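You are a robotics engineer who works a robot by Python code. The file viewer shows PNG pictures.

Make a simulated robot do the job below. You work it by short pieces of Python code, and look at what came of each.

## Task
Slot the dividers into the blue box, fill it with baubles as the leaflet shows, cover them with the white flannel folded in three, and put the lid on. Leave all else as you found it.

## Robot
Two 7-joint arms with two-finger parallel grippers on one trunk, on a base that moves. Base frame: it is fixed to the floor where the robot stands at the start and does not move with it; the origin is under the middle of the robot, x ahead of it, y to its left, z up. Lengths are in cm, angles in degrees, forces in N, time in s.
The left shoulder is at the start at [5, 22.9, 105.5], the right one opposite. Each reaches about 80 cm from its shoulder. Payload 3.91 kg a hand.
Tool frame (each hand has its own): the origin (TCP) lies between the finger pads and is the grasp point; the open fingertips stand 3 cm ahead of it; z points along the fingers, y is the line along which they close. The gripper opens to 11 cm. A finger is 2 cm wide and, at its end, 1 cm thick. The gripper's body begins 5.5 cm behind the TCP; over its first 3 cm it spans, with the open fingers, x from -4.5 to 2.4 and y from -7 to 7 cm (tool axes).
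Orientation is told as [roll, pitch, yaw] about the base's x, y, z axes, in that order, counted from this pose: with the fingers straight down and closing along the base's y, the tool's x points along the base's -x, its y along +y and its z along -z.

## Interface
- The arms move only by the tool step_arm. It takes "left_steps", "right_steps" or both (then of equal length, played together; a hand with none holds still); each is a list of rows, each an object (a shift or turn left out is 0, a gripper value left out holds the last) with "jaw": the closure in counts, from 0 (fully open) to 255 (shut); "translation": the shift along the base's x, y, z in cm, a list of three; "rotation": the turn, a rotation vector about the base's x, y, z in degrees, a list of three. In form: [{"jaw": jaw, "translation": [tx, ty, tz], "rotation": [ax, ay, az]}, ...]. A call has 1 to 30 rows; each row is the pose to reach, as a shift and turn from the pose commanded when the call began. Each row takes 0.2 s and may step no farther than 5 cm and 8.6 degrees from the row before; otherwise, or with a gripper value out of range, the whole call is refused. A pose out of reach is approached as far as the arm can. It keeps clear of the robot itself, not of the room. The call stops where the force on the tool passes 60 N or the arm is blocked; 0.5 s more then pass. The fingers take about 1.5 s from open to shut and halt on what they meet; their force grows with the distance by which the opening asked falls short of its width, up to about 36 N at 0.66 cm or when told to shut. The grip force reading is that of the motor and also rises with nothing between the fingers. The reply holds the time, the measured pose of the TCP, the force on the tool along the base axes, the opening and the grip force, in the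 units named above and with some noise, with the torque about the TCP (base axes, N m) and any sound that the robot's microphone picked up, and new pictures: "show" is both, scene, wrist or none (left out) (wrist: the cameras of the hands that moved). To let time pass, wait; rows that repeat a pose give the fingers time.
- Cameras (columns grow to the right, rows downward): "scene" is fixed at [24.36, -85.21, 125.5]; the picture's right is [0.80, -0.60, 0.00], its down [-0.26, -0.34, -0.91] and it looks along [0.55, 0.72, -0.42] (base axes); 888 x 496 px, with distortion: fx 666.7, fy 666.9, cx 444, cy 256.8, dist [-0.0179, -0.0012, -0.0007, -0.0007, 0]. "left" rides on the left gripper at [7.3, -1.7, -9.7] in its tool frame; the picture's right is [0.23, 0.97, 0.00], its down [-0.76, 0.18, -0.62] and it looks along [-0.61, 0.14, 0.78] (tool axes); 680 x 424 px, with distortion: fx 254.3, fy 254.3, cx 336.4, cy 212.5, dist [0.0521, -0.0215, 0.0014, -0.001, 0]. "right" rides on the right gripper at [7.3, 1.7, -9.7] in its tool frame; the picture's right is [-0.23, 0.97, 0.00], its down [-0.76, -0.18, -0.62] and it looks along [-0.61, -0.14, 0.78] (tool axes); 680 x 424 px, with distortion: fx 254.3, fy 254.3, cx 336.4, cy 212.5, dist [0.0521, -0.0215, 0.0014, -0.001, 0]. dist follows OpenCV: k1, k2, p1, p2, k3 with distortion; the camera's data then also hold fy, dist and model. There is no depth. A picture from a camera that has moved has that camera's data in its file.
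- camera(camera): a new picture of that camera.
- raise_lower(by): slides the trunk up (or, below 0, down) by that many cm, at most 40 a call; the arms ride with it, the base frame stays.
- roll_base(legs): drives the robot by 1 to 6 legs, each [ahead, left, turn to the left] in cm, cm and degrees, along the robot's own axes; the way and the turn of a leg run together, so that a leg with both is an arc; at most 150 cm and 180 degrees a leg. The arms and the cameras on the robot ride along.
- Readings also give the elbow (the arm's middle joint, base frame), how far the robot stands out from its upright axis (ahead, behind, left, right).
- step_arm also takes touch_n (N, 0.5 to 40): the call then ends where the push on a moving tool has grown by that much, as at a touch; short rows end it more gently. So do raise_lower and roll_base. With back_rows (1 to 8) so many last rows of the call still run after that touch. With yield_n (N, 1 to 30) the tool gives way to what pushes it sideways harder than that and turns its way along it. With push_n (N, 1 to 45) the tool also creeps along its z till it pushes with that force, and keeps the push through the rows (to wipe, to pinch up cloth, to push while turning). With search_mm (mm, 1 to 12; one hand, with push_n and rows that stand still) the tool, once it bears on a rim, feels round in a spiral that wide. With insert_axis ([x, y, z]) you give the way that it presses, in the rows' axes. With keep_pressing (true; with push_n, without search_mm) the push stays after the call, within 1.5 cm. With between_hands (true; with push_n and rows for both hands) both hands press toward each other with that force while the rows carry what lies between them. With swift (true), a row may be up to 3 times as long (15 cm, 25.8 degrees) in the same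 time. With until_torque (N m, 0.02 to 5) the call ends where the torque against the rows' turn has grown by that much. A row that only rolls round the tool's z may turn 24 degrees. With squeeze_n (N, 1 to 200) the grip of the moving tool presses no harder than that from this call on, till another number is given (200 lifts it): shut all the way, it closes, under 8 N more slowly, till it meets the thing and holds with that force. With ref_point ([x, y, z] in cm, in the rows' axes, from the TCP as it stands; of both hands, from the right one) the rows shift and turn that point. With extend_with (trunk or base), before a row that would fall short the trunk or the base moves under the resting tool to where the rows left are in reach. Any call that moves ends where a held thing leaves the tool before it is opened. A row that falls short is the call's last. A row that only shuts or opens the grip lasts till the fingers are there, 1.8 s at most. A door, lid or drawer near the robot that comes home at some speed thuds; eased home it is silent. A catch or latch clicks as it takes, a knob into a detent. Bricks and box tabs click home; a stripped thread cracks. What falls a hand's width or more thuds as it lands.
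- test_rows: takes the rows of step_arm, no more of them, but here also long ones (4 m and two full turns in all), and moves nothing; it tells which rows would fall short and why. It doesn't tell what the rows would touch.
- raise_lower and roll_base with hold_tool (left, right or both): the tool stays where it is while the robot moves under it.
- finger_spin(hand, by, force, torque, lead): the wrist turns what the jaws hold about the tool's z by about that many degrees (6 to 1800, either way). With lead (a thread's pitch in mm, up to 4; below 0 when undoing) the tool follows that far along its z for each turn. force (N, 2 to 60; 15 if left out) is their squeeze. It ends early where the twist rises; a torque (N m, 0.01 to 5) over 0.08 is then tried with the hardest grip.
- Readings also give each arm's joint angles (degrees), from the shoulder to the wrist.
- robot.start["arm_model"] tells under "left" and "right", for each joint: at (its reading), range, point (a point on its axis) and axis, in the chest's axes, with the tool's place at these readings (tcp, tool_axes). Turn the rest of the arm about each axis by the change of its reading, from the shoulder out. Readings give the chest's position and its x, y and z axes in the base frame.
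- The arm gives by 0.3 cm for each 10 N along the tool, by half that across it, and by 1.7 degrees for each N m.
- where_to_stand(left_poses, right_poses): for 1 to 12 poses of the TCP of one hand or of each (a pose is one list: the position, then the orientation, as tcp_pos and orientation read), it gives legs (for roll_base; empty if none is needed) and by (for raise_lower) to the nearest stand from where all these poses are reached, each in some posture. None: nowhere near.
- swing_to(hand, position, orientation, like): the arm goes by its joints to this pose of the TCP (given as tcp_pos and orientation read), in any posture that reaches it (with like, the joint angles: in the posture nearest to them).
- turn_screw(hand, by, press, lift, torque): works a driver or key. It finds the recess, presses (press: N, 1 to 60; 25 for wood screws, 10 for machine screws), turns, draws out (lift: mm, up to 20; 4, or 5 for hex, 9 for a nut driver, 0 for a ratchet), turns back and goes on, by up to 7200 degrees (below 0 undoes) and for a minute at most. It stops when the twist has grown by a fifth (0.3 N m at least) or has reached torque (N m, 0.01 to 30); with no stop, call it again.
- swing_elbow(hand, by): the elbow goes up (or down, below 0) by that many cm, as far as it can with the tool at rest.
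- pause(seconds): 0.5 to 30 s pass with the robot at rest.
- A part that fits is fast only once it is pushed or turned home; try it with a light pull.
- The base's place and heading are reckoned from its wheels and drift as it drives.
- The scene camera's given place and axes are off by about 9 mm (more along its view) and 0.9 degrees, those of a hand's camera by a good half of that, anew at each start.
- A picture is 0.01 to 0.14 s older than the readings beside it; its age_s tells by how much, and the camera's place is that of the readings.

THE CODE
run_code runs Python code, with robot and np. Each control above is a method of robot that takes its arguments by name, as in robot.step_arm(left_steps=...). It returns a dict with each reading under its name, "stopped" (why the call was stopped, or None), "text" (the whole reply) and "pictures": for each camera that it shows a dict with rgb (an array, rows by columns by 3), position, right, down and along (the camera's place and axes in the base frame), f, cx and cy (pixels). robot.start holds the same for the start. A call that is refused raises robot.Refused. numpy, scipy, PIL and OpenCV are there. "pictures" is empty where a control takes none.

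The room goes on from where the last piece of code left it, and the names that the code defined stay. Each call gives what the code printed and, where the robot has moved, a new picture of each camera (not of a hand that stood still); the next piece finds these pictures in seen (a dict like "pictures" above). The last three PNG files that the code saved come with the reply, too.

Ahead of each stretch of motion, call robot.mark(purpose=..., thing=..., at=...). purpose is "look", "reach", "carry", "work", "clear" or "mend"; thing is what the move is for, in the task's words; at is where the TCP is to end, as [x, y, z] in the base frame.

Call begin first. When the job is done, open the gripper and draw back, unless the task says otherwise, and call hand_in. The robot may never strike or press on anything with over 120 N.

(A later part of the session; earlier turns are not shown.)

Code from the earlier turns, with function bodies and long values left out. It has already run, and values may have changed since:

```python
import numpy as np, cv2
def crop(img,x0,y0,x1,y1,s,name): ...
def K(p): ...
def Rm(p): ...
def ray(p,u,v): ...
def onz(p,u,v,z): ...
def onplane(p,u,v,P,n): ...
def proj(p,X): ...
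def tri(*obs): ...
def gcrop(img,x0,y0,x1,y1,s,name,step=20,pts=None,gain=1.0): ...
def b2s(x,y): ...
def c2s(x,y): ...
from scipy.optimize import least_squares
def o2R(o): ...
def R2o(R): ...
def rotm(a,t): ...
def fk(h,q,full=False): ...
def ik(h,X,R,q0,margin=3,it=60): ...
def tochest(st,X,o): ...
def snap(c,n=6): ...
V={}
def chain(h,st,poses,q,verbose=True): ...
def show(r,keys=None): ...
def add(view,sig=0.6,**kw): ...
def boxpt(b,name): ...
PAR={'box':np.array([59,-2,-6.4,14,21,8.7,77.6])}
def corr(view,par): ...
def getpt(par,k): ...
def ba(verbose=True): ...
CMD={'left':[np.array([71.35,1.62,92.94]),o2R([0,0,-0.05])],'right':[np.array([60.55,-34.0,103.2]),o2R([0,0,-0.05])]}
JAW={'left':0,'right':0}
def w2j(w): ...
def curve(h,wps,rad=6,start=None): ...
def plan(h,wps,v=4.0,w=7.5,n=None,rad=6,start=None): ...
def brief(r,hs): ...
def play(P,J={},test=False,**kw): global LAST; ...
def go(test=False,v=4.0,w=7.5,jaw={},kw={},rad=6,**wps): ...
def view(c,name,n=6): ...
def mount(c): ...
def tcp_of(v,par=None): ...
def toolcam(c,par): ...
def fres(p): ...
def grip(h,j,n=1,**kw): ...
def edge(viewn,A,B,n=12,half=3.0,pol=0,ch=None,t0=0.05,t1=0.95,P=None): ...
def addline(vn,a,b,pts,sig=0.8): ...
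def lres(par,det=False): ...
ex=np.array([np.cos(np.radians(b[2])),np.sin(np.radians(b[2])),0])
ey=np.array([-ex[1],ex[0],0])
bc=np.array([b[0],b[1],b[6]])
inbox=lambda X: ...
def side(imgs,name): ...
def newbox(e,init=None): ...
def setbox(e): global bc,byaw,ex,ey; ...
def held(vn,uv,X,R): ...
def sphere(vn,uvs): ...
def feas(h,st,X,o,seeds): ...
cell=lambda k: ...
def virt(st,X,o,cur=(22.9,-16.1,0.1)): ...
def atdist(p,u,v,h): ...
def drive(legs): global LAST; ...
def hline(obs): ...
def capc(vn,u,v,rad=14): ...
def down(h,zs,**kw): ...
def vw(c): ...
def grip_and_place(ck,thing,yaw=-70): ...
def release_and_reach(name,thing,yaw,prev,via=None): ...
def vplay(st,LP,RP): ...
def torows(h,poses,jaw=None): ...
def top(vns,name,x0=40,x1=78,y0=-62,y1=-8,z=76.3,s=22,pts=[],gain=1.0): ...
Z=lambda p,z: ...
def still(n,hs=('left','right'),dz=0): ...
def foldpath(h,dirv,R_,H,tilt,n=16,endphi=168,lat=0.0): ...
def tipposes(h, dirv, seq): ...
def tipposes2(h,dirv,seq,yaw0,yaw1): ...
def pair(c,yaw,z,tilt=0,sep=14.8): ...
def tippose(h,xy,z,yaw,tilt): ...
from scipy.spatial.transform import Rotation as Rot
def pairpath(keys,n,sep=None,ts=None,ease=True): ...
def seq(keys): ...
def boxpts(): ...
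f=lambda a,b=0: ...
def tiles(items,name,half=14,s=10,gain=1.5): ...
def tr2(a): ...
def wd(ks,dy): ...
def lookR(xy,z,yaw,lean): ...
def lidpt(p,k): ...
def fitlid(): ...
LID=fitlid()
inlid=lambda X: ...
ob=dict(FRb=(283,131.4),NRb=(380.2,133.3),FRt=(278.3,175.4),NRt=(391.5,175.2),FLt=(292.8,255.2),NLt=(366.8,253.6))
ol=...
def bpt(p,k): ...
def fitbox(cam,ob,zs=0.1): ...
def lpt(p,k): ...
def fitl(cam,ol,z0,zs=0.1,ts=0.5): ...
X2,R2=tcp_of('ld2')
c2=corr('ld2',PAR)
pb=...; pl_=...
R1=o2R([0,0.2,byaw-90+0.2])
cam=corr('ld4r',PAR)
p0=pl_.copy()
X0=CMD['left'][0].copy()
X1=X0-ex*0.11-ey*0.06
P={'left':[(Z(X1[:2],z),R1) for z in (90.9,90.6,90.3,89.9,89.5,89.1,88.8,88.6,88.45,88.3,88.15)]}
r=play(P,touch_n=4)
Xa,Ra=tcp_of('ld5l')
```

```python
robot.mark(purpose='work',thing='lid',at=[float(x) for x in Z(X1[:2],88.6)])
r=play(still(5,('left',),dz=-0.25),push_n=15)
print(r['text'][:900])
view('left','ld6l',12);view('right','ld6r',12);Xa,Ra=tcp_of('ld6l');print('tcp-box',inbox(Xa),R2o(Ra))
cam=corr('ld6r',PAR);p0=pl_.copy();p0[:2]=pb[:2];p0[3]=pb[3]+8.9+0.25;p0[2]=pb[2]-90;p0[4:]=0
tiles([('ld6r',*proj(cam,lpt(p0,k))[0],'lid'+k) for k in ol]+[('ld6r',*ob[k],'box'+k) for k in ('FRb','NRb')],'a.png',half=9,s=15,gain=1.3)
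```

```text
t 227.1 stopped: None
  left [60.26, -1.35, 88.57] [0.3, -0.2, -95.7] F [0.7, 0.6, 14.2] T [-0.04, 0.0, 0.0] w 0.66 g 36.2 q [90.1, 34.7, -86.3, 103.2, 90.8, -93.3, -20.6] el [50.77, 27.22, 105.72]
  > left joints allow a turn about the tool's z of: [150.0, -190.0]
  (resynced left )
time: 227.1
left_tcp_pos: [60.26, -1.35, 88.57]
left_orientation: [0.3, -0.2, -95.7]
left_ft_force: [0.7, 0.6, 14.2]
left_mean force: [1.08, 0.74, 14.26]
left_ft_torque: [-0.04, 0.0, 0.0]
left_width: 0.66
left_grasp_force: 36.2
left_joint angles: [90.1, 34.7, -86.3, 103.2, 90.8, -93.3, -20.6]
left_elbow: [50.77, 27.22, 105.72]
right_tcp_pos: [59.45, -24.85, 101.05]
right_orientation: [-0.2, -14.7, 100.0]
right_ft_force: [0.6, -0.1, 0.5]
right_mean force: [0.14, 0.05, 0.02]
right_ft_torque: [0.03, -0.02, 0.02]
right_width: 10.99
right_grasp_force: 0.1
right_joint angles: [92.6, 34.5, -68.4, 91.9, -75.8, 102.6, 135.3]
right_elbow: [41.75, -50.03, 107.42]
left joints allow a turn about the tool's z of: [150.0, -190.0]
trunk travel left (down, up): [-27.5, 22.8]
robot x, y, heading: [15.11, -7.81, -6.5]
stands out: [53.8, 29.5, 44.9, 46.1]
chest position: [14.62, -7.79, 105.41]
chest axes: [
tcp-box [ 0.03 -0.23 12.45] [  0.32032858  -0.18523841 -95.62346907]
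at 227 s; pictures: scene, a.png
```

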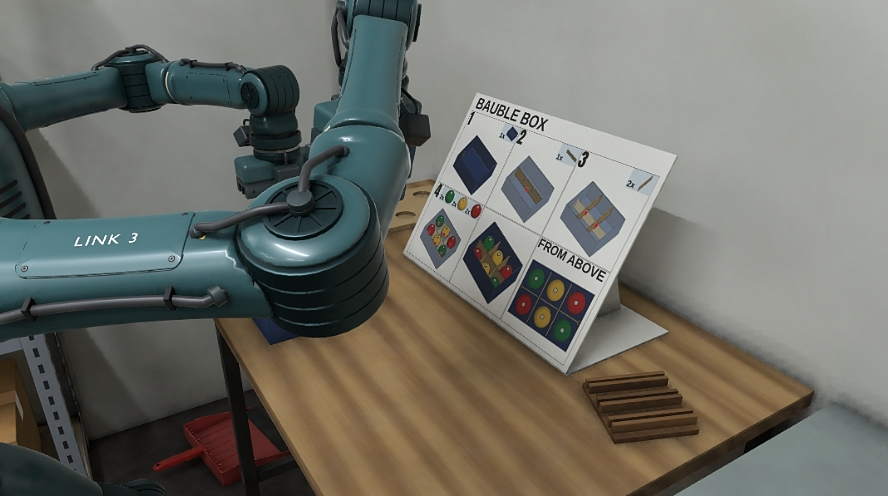

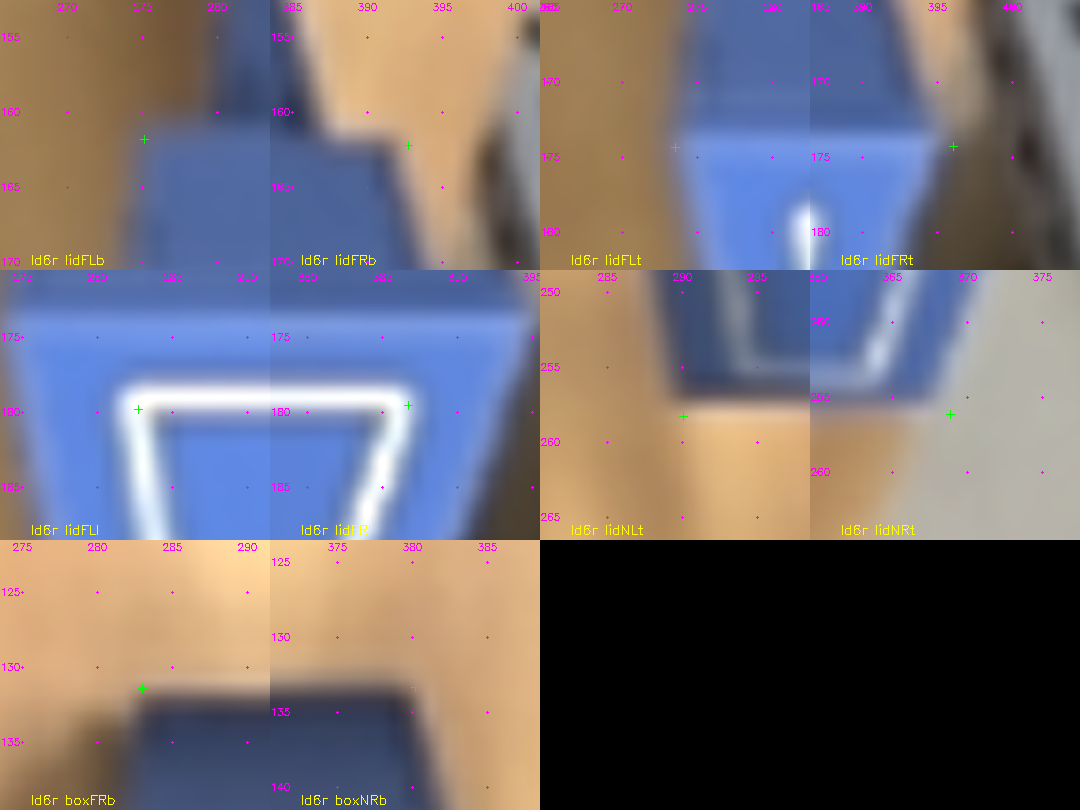

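```python
CMD['left']=[Z(X1[:2],CMD['left'][0][2]),R1]
X0=CMD['left'][0].copy();Xe=np.array([58.5,21,101.]);Re=o2R([0,-8,-90])
rows=plan('left',[(X0+[0,0,9.5],R1,4),(Xe,Re)],4,7)
P={'left':[(X0+[0,0,0.15],R1)]*2+rows}
J=[w2j(3.5)]*2+[w2j(4.5),w2j(7)]+[0]*(len(rows)-2)
print(np.round([p[0] for p in P['left']],1))
r=play(P,{'left':J},test=True)
if 'every row' in r['text']:
    robot.mark(purpose='clear',thing='lid',at=[float(x) for x in Xe])
    r=play(P,{'left':J});JAW['left']=0
    view('left','fin_l',8);view('right','fin_r',8);view('scene','fin_s')
    gcrop(V['fin_r'],255,120,425,290,6,'b.png',10,gain=1.3)
    gcrop(V['fin_l'],220,90,450,290,4.5,'a.png',10,gain=1.5)
```

```text
[[ 60.5  -1.2  88.7]
 [ 60.5  -1.2  88.7]
 [ 60.5  -1.2  89.5]
 [ 60.5  -1.2  92.4]
 [ 60.4  -0.8  96.2]
 [ 60.2   2.1  98.5]
 [ 59.8   5.8  99. ]
 [ 59.5   9.6  99.5]
 [ 59.2  13.4 100. ]
 [ 58.8  17.2 100.5]
 [ 58.6  20.1 100.9]
 [ 58.5  21.  101. ]]
every row is in reach
t 229.9 stopped: None
  left [58.32, 20.88, 100.45] [-0.1, -7.9, -90.1] F [0.5, 0.0, -1.2] T [0.0, -0.01, 0.01] w 11.01 g 0.0 q [96.8, 71.0, -72.5, 106.8, 105.6, -106.7, -43.7] el [36.99, 41.4, 107.7]
  > left joints allow a turn about the tool's z of: [130.0, -210.0]
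at 230 s; pictures: scene, left, b.png, a.png
```

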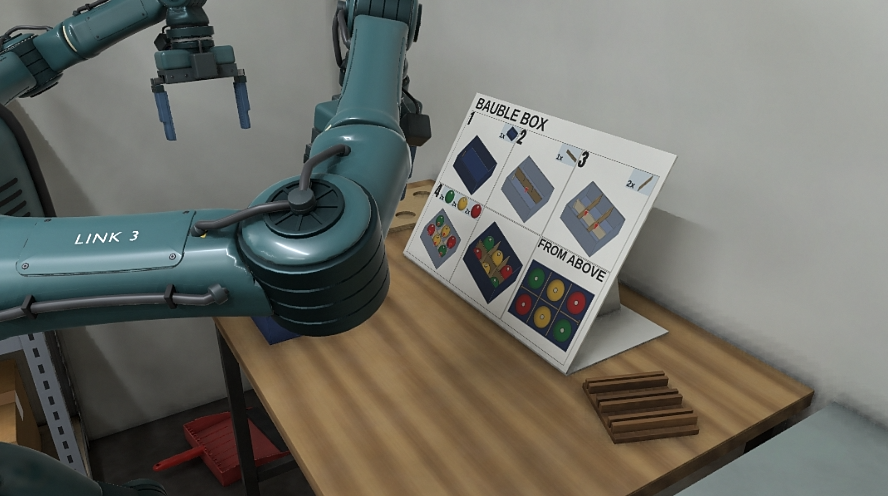

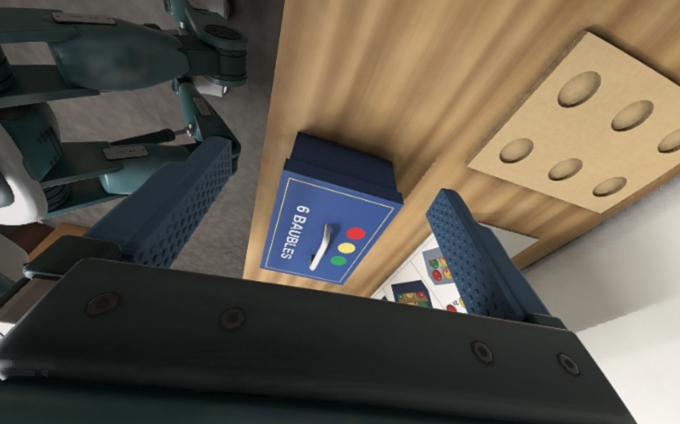

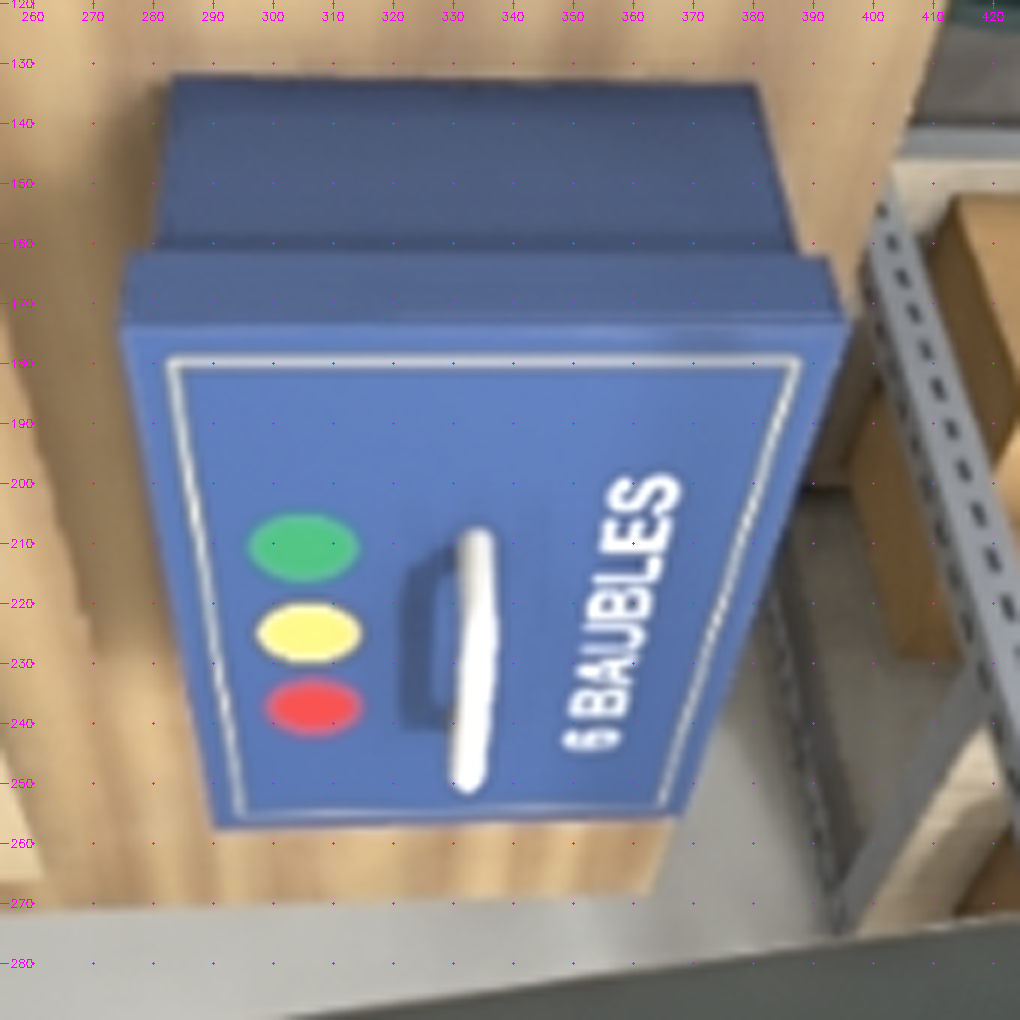

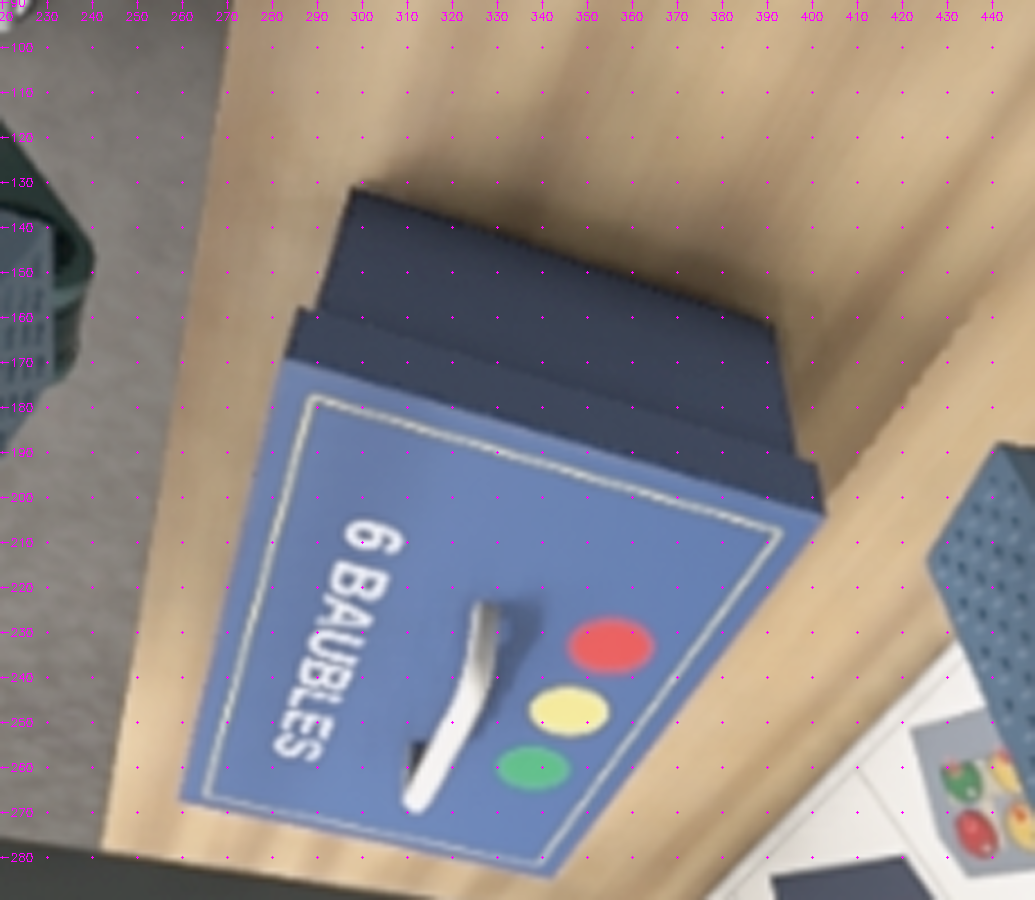

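```python
cl=corr('fin_l',PAR);cr=corr('fin_r',PAR)
for nm,a,b in (('near-left',(289,177.6),(364.3,254)),('far-left',(392.8,207.8),(294.6,255.3)),('near-right',(265.3,266),(387.3,179.4)),('far-right',(339.8,281.3),(283,179.7))):
    p,e=tri((cl,*a),(cr,*b));print(nm,inbox(p),e)
```

```text
near-left [-6.73 10.13  9.11] [0.0, 0.0]
far-left [ 6.7  10.08  9.06] [0.02, 0.02]
near-right [ -6.7  -10.4    9.12] [0.01, 0.01]
far-right [  6.76 -10.27   9.09] [0.06, 0.06]
at 230 s; pictures: none, as the robot has not moved
```

Request:
hand_in()

```text
Handed in.
```

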